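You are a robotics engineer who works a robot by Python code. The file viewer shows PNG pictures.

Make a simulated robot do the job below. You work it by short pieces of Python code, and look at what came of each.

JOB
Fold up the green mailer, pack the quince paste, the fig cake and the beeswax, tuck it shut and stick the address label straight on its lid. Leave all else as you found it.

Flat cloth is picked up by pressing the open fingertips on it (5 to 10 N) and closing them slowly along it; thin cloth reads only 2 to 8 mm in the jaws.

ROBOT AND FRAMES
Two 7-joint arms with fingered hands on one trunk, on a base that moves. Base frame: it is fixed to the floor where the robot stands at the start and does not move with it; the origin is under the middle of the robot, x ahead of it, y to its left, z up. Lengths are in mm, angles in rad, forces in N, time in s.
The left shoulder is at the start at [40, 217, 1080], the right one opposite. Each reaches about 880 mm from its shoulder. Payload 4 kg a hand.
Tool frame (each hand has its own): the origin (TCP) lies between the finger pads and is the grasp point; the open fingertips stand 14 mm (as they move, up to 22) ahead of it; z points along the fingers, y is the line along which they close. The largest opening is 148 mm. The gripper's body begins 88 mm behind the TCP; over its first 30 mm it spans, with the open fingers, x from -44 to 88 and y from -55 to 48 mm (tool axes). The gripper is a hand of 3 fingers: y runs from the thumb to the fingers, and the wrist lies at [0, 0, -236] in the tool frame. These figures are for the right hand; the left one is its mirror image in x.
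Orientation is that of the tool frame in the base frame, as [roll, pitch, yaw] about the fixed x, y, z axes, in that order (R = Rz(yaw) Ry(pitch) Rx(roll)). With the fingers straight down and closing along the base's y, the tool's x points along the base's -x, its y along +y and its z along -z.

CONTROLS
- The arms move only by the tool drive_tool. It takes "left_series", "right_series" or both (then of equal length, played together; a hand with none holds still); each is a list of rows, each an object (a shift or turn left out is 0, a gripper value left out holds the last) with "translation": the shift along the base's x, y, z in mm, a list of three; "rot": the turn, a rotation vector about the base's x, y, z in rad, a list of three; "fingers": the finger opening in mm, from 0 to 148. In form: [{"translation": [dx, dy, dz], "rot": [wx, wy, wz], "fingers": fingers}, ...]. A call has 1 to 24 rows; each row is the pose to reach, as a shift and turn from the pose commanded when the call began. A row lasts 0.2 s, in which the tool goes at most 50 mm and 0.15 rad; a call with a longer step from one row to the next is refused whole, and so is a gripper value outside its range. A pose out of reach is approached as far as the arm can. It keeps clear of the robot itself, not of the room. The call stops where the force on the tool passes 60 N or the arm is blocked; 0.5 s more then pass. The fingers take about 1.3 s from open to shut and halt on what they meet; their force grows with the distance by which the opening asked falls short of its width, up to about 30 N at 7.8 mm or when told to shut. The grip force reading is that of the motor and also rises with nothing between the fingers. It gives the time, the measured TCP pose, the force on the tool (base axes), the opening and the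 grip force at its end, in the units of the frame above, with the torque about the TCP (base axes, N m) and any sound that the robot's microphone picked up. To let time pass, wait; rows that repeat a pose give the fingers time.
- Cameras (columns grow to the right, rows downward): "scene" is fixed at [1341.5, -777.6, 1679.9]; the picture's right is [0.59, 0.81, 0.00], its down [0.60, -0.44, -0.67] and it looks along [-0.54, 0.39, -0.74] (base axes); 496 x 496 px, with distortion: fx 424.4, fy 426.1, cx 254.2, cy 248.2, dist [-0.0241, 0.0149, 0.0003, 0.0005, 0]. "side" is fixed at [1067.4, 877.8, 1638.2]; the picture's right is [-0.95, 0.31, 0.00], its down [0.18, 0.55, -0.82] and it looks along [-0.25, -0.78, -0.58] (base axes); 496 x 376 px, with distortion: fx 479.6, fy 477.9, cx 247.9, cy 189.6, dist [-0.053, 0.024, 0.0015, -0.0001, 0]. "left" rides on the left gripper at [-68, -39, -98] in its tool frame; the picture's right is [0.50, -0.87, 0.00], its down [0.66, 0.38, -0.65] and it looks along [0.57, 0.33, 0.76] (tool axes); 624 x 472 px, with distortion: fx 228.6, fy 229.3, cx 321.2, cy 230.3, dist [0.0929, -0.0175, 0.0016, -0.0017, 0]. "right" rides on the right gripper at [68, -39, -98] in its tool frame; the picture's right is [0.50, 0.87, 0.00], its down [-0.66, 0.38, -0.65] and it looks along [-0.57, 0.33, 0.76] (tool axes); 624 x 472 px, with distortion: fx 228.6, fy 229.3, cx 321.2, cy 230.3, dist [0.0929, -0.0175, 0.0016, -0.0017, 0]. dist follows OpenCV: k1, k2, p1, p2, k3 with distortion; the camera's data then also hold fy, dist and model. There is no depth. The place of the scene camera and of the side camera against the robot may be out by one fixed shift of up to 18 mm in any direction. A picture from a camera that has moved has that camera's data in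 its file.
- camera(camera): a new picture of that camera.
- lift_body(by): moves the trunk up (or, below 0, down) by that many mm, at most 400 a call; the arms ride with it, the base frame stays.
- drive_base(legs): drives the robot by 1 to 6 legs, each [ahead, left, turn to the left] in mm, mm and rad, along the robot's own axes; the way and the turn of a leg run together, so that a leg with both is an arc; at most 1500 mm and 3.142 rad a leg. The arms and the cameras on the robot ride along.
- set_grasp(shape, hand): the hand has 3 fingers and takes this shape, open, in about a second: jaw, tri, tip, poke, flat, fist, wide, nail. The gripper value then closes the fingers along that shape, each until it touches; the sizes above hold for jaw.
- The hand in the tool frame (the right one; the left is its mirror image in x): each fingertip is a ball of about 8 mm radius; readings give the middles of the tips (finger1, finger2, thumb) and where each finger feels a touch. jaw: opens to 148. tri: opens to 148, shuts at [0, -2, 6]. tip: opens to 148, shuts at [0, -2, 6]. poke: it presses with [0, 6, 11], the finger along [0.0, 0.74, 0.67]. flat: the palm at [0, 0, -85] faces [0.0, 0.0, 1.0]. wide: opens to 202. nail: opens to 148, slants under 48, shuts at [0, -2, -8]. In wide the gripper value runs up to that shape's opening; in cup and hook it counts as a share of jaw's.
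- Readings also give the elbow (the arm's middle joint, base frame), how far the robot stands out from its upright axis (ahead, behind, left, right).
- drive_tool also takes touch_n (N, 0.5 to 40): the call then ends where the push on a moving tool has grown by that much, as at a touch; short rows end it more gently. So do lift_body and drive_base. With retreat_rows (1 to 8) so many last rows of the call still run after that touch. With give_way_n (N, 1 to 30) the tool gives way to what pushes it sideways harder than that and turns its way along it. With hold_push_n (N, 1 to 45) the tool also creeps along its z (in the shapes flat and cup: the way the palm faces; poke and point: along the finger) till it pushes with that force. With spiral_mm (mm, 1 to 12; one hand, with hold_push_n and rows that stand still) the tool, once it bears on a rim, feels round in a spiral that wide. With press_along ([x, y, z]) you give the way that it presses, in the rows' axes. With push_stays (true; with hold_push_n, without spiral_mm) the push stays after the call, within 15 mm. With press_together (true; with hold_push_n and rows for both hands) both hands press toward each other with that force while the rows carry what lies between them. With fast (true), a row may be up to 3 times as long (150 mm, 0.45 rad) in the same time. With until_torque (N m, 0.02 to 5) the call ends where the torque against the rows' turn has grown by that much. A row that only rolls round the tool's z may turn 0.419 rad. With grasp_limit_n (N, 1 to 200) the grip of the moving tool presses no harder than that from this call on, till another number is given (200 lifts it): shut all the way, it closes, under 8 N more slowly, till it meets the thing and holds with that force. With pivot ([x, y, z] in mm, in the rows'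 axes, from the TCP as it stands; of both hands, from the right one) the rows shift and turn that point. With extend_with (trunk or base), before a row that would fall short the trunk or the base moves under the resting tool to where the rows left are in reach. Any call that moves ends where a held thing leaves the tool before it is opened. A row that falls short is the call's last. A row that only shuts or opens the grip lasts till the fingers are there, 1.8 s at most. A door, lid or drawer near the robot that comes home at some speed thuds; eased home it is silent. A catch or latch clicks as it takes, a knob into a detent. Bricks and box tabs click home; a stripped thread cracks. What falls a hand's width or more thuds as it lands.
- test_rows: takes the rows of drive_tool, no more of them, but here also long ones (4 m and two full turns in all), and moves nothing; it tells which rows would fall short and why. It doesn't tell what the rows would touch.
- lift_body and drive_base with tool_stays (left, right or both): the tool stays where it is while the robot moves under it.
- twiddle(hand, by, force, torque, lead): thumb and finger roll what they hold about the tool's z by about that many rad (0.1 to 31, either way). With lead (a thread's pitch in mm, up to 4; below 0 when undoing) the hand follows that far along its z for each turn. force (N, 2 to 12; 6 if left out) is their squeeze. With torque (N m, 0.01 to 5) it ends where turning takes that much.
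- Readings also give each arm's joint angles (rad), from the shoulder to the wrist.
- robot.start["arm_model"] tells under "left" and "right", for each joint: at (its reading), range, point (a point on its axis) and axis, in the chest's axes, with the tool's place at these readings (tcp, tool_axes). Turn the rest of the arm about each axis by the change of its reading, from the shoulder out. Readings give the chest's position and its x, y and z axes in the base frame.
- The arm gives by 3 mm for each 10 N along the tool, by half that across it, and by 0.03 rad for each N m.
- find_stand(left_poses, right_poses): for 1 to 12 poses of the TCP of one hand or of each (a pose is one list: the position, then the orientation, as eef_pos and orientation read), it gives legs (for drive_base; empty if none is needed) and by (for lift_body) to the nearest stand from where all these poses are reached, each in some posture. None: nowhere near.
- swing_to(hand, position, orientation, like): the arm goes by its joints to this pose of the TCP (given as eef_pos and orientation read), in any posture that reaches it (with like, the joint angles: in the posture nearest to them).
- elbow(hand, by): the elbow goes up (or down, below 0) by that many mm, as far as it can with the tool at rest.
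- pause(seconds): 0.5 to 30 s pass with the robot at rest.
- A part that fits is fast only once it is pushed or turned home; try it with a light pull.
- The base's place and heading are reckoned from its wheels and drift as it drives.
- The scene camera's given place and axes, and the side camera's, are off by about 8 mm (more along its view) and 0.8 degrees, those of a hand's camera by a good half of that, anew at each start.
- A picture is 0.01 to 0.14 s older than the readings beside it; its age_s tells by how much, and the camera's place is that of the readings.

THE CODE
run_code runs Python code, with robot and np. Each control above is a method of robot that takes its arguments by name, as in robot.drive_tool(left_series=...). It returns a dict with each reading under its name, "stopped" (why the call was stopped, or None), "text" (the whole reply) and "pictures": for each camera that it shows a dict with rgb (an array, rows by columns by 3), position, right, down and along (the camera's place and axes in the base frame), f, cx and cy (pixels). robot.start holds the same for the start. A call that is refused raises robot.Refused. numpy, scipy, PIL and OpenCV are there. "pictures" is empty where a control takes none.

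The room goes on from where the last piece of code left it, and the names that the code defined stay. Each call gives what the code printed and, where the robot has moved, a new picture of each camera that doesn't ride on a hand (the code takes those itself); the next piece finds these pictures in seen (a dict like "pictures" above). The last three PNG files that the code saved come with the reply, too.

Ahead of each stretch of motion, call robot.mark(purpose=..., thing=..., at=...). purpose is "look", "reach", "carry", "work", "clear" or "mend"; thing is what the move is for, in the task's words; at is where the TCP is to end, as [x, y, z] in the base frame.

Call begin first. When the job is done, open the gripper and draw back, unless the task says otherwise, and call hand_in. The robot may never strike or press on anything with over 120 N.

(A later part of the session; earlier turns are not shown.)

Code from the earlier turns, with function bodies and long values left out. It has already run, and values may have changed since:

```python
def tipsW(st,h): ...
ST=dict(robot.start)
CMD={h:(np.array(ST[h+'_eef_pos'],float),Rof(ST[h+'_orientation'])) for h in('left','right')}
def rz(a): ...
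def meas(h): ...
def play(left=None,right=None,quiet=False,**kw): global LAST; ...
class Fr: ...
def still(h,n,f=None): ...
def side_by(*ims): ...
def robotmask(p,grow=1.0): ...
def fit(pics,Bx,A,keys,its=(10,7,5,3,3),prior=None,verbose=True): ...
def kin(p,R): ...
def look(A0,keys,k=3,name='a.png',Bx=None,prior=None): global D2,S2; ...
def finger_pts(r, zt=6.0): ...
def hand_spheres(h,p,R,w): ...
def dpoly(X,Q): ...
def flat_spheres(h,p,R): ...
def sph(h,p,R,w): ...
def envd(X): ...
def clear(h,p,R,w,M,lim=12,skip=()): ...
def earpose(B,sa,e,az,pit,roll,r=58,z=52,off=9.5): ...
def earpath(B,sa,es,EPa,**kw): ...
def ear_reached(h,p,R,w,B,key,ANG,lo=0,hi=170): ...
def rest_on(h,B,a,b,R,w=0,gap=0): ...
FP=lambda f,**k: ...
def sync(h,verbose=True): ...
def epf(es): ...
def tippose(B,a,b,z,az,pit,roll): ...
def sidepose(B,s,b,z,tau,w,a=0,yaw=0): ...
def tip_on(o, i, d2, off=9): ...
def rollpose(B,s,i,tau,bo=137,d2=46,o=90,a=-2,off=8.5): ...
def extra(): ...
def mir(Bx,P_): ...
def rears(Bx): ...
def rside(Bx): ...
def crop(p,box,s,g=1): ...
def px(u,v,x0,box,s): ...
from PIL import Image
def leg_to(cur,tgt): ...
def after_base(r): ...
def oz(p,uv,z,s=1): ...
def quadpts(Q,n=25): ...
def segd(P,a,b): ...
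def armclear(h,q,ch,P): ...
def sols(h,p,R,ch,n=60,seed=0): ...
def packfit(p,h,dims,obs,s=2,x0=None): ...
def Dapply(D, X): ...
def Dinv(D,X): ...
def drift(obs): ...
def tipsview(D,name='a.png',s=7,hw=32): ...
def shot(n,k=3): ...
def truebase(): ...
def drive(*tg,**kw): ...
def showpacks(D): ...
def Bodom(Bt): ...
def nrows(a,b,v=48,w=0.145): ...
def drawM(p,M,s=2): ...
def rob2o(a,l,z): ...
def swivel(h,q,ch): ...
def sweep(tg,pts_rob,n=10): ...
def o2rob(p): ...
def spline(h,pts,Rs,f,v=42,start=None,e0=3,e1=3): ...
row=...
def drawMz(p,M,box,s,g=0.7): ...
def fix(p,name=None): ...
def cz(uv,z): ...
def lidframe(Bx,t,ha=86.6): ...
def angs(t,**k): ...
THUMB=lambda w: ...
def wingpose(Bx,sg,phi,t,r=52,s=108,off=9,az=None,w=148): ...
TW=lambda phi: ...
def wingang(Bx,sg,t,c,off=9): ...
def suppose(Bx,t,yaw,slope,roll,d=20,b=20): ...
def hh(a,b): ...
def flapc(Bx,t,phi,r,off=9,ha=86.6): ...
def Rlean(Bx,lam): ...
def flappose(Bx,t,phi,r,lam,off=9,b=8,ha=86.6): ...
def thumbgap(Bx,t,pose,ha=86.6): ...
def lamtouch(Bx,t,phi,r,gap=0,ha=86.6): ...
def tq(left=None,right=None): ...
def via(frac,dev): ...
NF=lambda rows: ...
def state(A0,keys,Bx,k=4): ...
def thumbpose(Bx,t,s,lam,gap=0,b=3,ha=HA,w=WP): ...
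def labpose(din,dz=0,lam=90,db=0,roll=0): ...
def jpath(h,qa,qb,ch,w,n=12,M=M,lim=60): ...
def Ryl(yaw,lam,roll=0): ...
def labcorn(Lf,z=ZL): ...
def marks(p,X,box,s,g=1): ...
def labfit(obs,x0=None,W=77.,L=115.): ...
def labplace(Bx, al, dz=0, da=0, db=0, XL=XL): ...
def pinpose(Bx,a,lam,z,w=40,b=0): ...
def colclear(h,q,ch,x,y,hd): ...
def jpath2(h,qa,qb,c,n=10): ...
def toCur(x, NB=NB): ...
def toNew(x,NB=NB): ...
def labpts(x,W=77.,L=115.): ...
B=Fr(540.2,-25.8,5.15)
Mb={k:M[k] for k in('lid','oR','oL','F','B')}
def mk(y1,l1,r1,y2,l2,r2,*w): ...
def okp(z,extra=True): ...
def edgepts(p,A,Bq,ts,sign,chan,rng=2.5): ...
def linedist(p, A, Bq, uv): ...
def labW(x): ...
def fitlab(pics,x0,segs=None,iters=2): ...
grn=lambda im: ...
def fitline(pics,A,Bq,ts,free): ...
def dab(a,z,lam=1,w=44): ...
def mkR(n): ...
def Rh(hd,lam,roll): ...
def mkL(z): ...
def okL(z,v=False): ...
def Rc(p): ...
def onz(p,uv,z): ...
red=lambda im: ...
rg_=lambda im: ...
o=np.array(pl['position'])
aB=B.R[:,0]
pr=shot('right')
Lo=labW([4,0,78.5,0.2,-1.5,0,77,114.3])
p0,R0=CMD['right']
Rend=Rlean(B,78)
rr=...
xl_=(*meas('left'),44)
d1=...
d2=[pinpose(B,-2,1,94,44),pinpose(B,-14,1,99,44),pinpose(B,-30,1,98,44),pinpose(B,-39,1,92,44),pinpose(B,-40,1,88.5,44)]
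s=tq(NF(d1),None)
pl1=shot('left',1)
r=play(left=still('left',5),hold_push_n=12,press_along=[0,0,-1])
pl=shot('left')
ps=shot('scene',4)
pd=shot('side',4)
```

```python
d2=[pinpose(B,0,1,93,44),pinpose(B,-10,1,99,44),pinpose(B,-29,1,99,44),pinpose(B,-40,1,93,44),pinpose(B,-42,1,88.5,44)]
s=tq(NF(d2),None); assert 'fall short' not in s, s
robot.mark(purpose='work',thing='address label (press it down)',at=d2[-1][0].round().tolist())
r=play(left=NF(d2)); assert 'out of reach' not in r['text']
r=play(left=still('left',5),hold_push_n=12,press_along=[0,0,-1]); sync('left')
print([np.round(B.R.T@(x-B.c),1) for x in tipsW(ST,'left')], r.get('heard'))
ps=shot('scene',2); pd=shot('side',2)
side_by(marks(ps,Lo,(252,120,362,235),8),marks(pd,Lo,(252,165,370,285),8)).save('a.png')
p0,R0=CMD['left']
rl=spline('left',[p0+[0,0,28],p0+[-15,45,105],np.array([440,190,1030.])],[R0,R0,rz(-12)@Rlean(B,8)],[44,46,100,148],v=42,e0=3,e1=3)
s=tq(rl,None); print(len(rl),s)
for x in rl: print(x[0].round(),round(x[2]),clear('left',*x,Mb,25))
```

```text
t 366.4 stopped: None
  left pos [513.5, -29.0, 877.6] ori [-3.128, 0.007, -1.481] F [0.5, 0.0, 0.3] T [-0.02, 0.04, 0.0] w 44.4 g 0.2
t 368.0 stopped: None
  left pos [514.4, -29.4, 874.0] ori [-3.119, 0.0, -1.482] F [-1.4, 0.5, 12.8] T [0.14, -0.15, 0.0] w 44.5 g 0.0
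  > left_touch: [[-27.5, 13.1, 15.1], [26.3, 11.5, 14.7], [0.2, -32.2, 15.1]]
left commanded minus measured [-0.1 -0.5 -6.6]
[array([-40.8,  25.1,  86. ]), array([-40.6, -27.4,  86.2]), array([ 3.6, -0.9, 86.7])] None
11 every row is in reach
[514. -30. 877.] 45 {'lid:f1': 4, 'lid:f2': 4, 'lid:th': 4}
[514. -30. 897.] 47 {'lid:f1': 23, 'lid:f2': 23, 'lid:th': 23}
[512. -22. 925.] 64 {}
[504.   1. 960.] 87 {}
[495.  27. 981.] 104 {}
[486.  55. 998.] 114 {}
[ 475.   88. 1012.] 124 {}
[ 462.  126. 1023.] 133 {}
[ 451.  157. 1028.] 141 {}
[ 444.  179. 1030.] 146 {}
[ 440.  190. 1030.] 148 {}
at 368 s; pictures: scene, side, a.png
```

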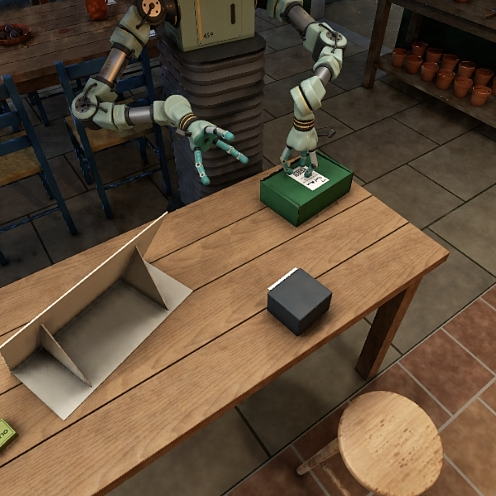

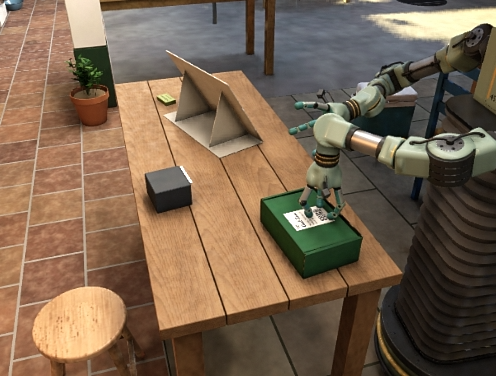

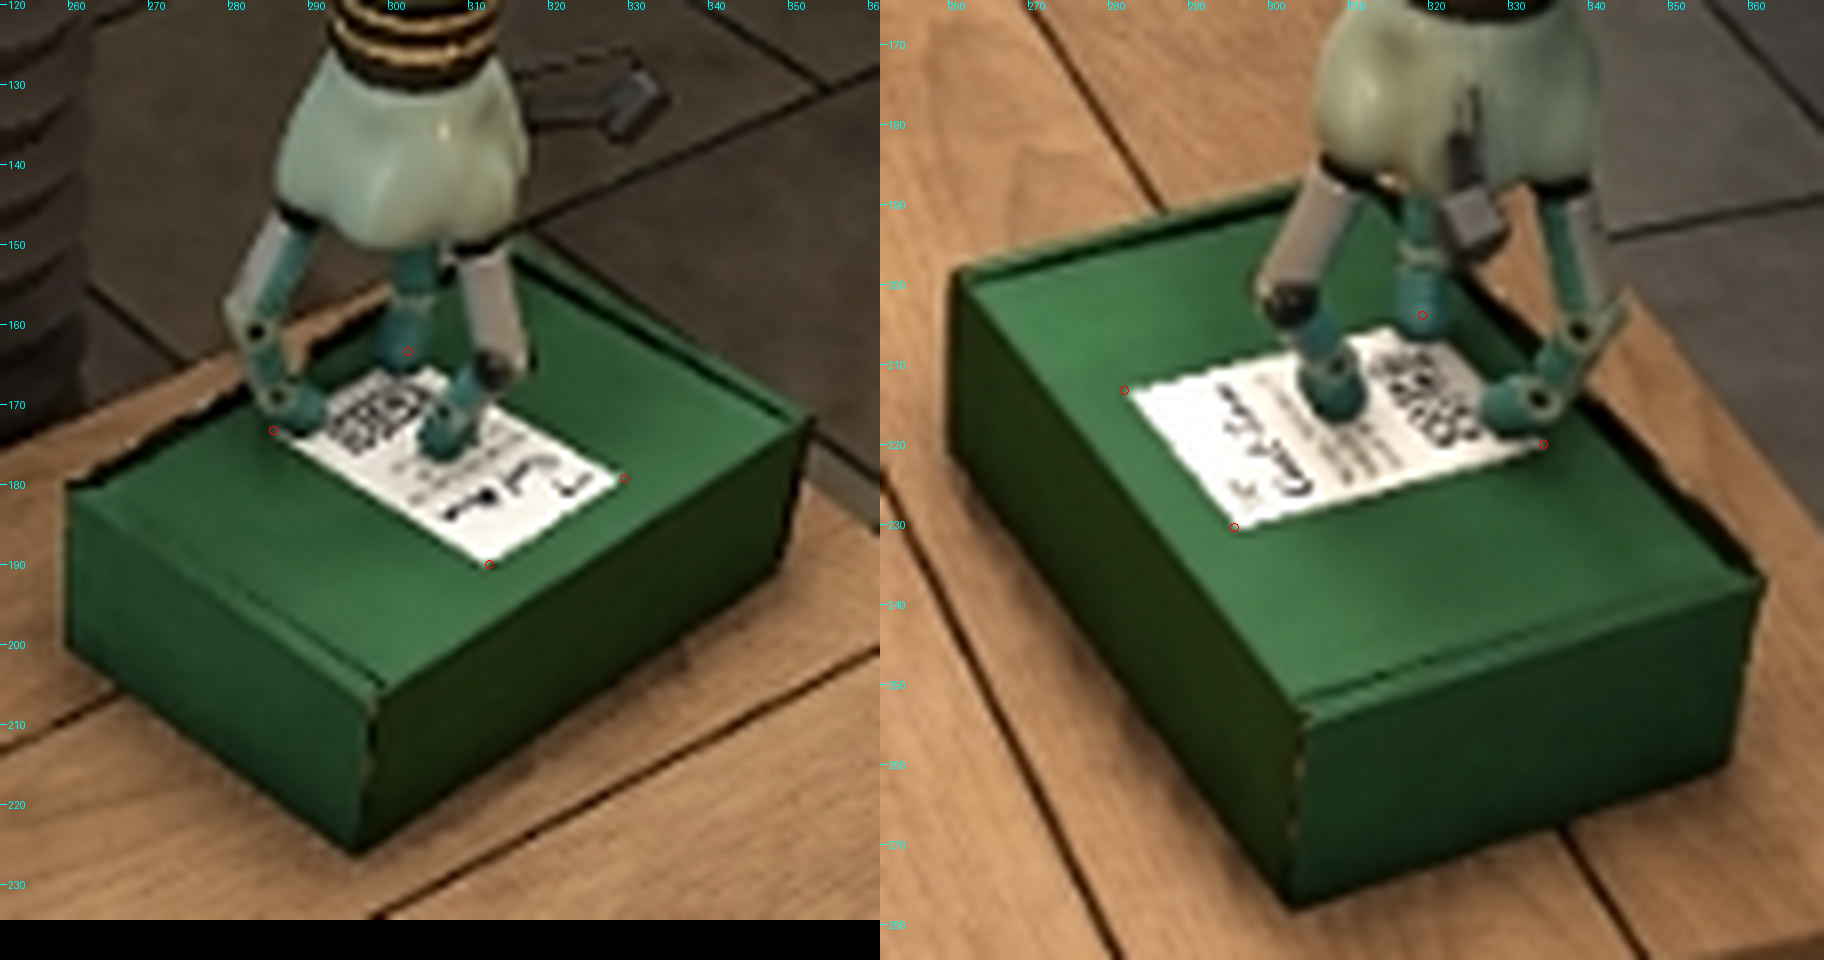

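```python
robot.mark(purpose='clear',thing='green mailer',at=rl[-1][0].round().tolist())
r=play(left=rl)
ps=shot('scene',8); pd=shot('side',8); pl=shot('left'); pr=shot('right')
xf=fitlab([ps,pd],[4,0,78.5,0.2,-1.5,0,77,114.3])
Bn,An=look(angs(91.5,tuck=90),['x','y','ang'],Bx=B,name='d.png')
side_by(crop(ps,(252,135,362,235),8,.8),crop(pd,(252,175,370,285),8,.8)).save('a.png')
side_by(Image.fromarray(pl['rgb']).resize((936,708),Image.LANCZOS),Image.fromarray(pr['rgb']).resize((936,708),Image.LANCZOS)).save('b.png')
s0=robot.start['pictures']
row=lambda n,p:side_by(Image.fromarray(s0[n]['rgb']).resize((744,int(s0[n]['rgb'].shape[0]*1.5))),Image.fromarray(p['rgb']).resize((744,int(p['rgb'].shape[0]*1.5))))
i1,i2=row('scene',ps),row('side',pd); o=Image.new('RGB',(1488,i1.height+i2.height)); o.paste(i1,(0,0)); o.paste(i2,(0,i1.height)); o.save('c.png')
```

```text
t 371.5 stopped: None
  left pos [438.2, 189.9, 1032.4] ori [-3.006, 0.004, -1.688] F [0.4, 0.6, -0.5] T [-0.04, 0.0, 0.01] w 147.4 g 0.1
label a,b,z,yaw,pitch,roll,W,L [  2.64  -0.17  77.24   0.32  -1.55  -0.04  77.   114.45] med 0.06
n 516 med 0.38 {'x': '540.3±0.3', 'y': '-25.8±0.4', 'ang': '5.0±0.2'}
Traceback (most recent call last):
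  File "code217", line 5, in <module>
    Bn,An=look(angs(91.5,tuck=90),['x','y','ang'],Bx=B,name='d.png')
          ~~~~^^^^^^^^^^^^^^^^^^^^^^^^^^^^^^^^^^^^^^^^^^^^^^^^^^^^^^
  File "code30", line 11, in look
    over(Bf,A,name); return Bf,A
    ~~~~^^^^^^^^^^^
  File "code27", line 26, in over
    side_by(draw(fix(S or S2),M,780/(sb[2]-sb[0]),sb),draw(fix(D or D2),M,780/(db[2]-db[0]),db)).save(name)
                                     ~~^^^
KeyError: 2
at 371 s; pictures: scene, side
```

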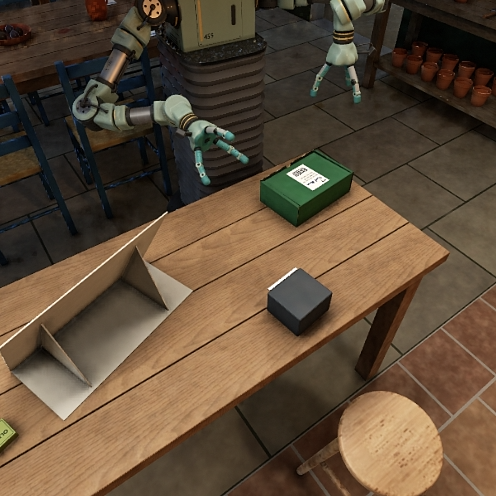

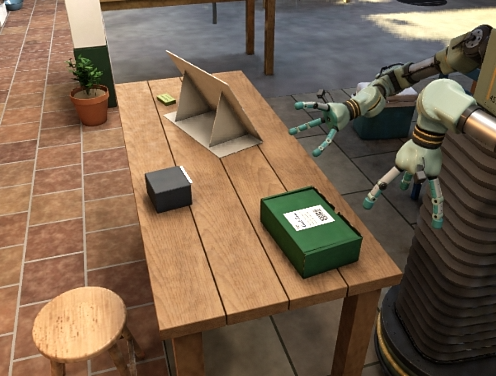

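```python
side_by(crop(ps,(252,135,362,235),8,.8),crop(pd,(252,175,370,285),8,.8)).save('a.png')
side_by(Image.fromarray(pl['rgb']).resize((936,708),Image.LANCZOS),Image.fromarray(pr['rgb']).resize((936,708),Image.LANCZOS)).save('b.png')
s0=robot.start['pictures']
def row_(n,p): return side_by(Image.fromarray(s0[n]['rgb']).resize((744,int(s0[n]['rgb'].shape[0]*1.5))),Image.fromarray(p['rgb']).resize((744,int(p['rgb'].shape[0]*1.5))))
i1,i2=row_('scene',ps),row_('side',pd); o=Image.new('RGB',(1488,i1.height+i2.height)); o.paste(i1,(0,0)); o.paste(i2,(0,i1.height)); o.save('c.png')
print(ST['left_width'],ST['right_width'])
```

```text
147.4 148.1
at 371 s; pictures: a.png, b.png, c.png
```

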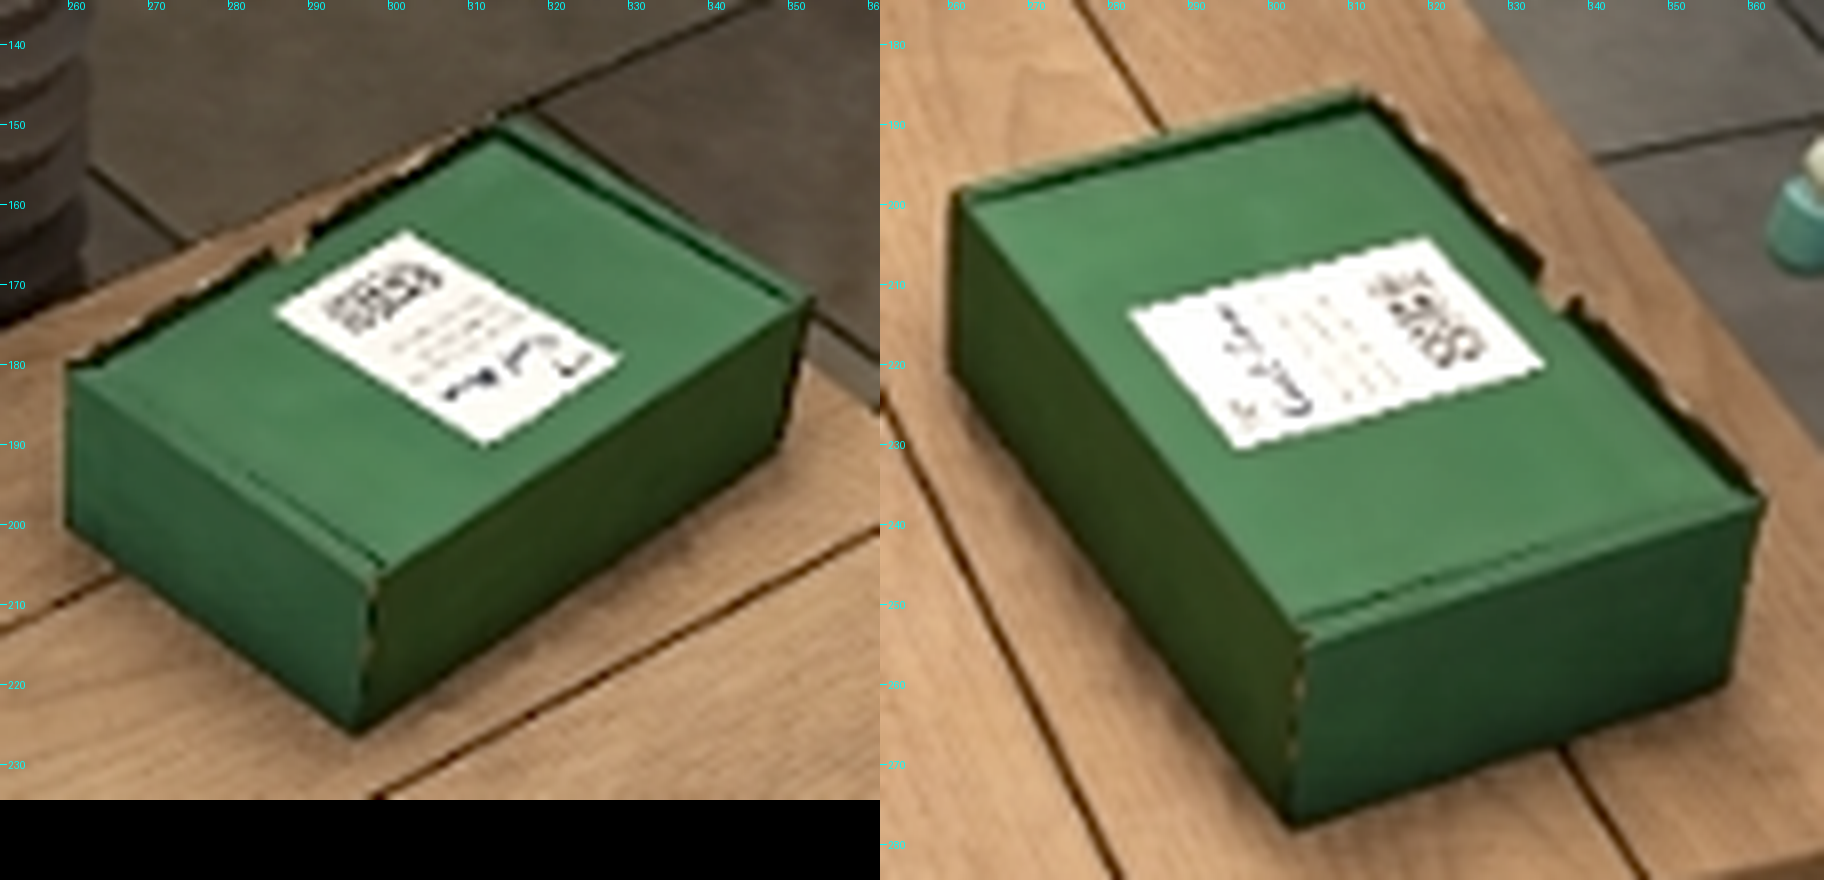

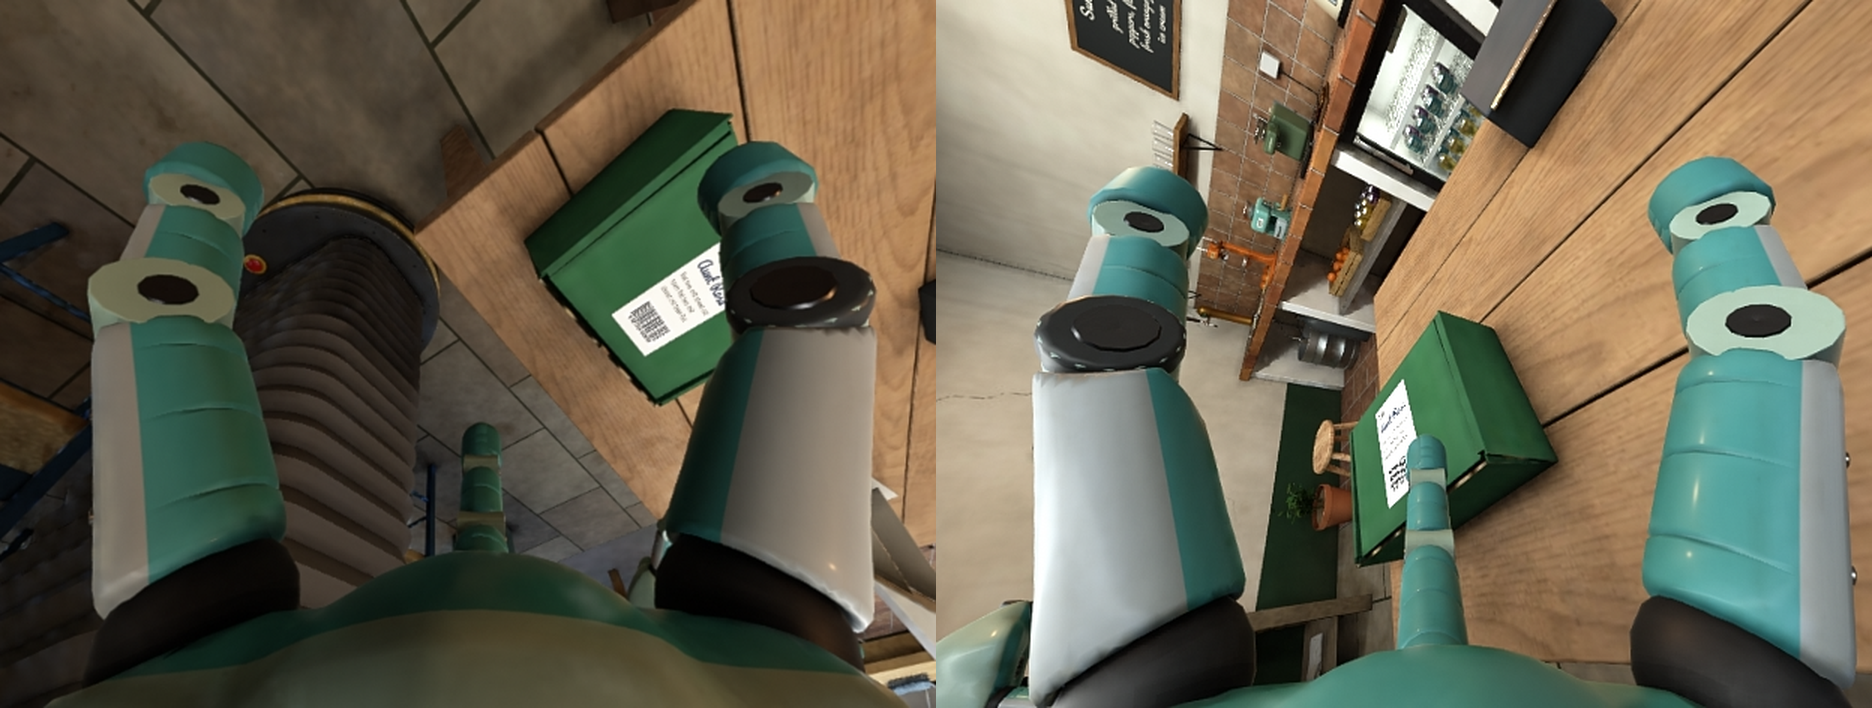

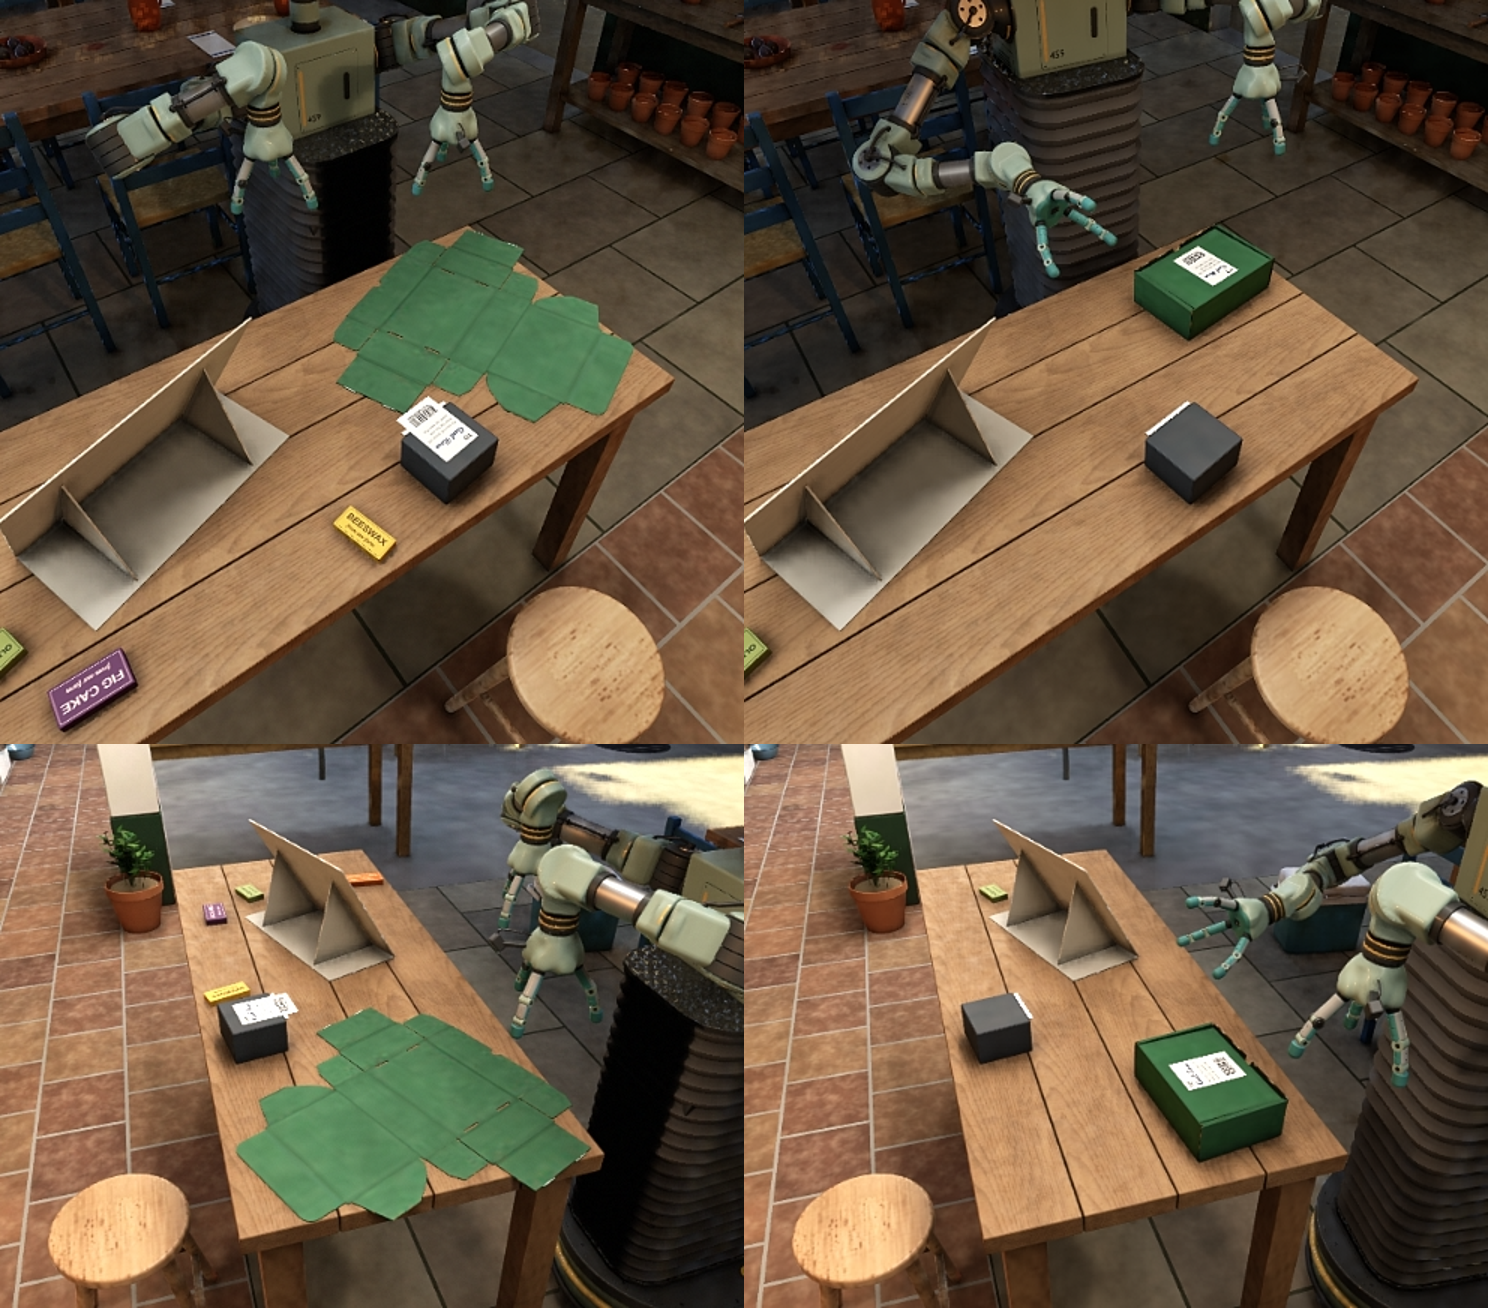

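Request:
hand_in()

```text
Handed in.
```

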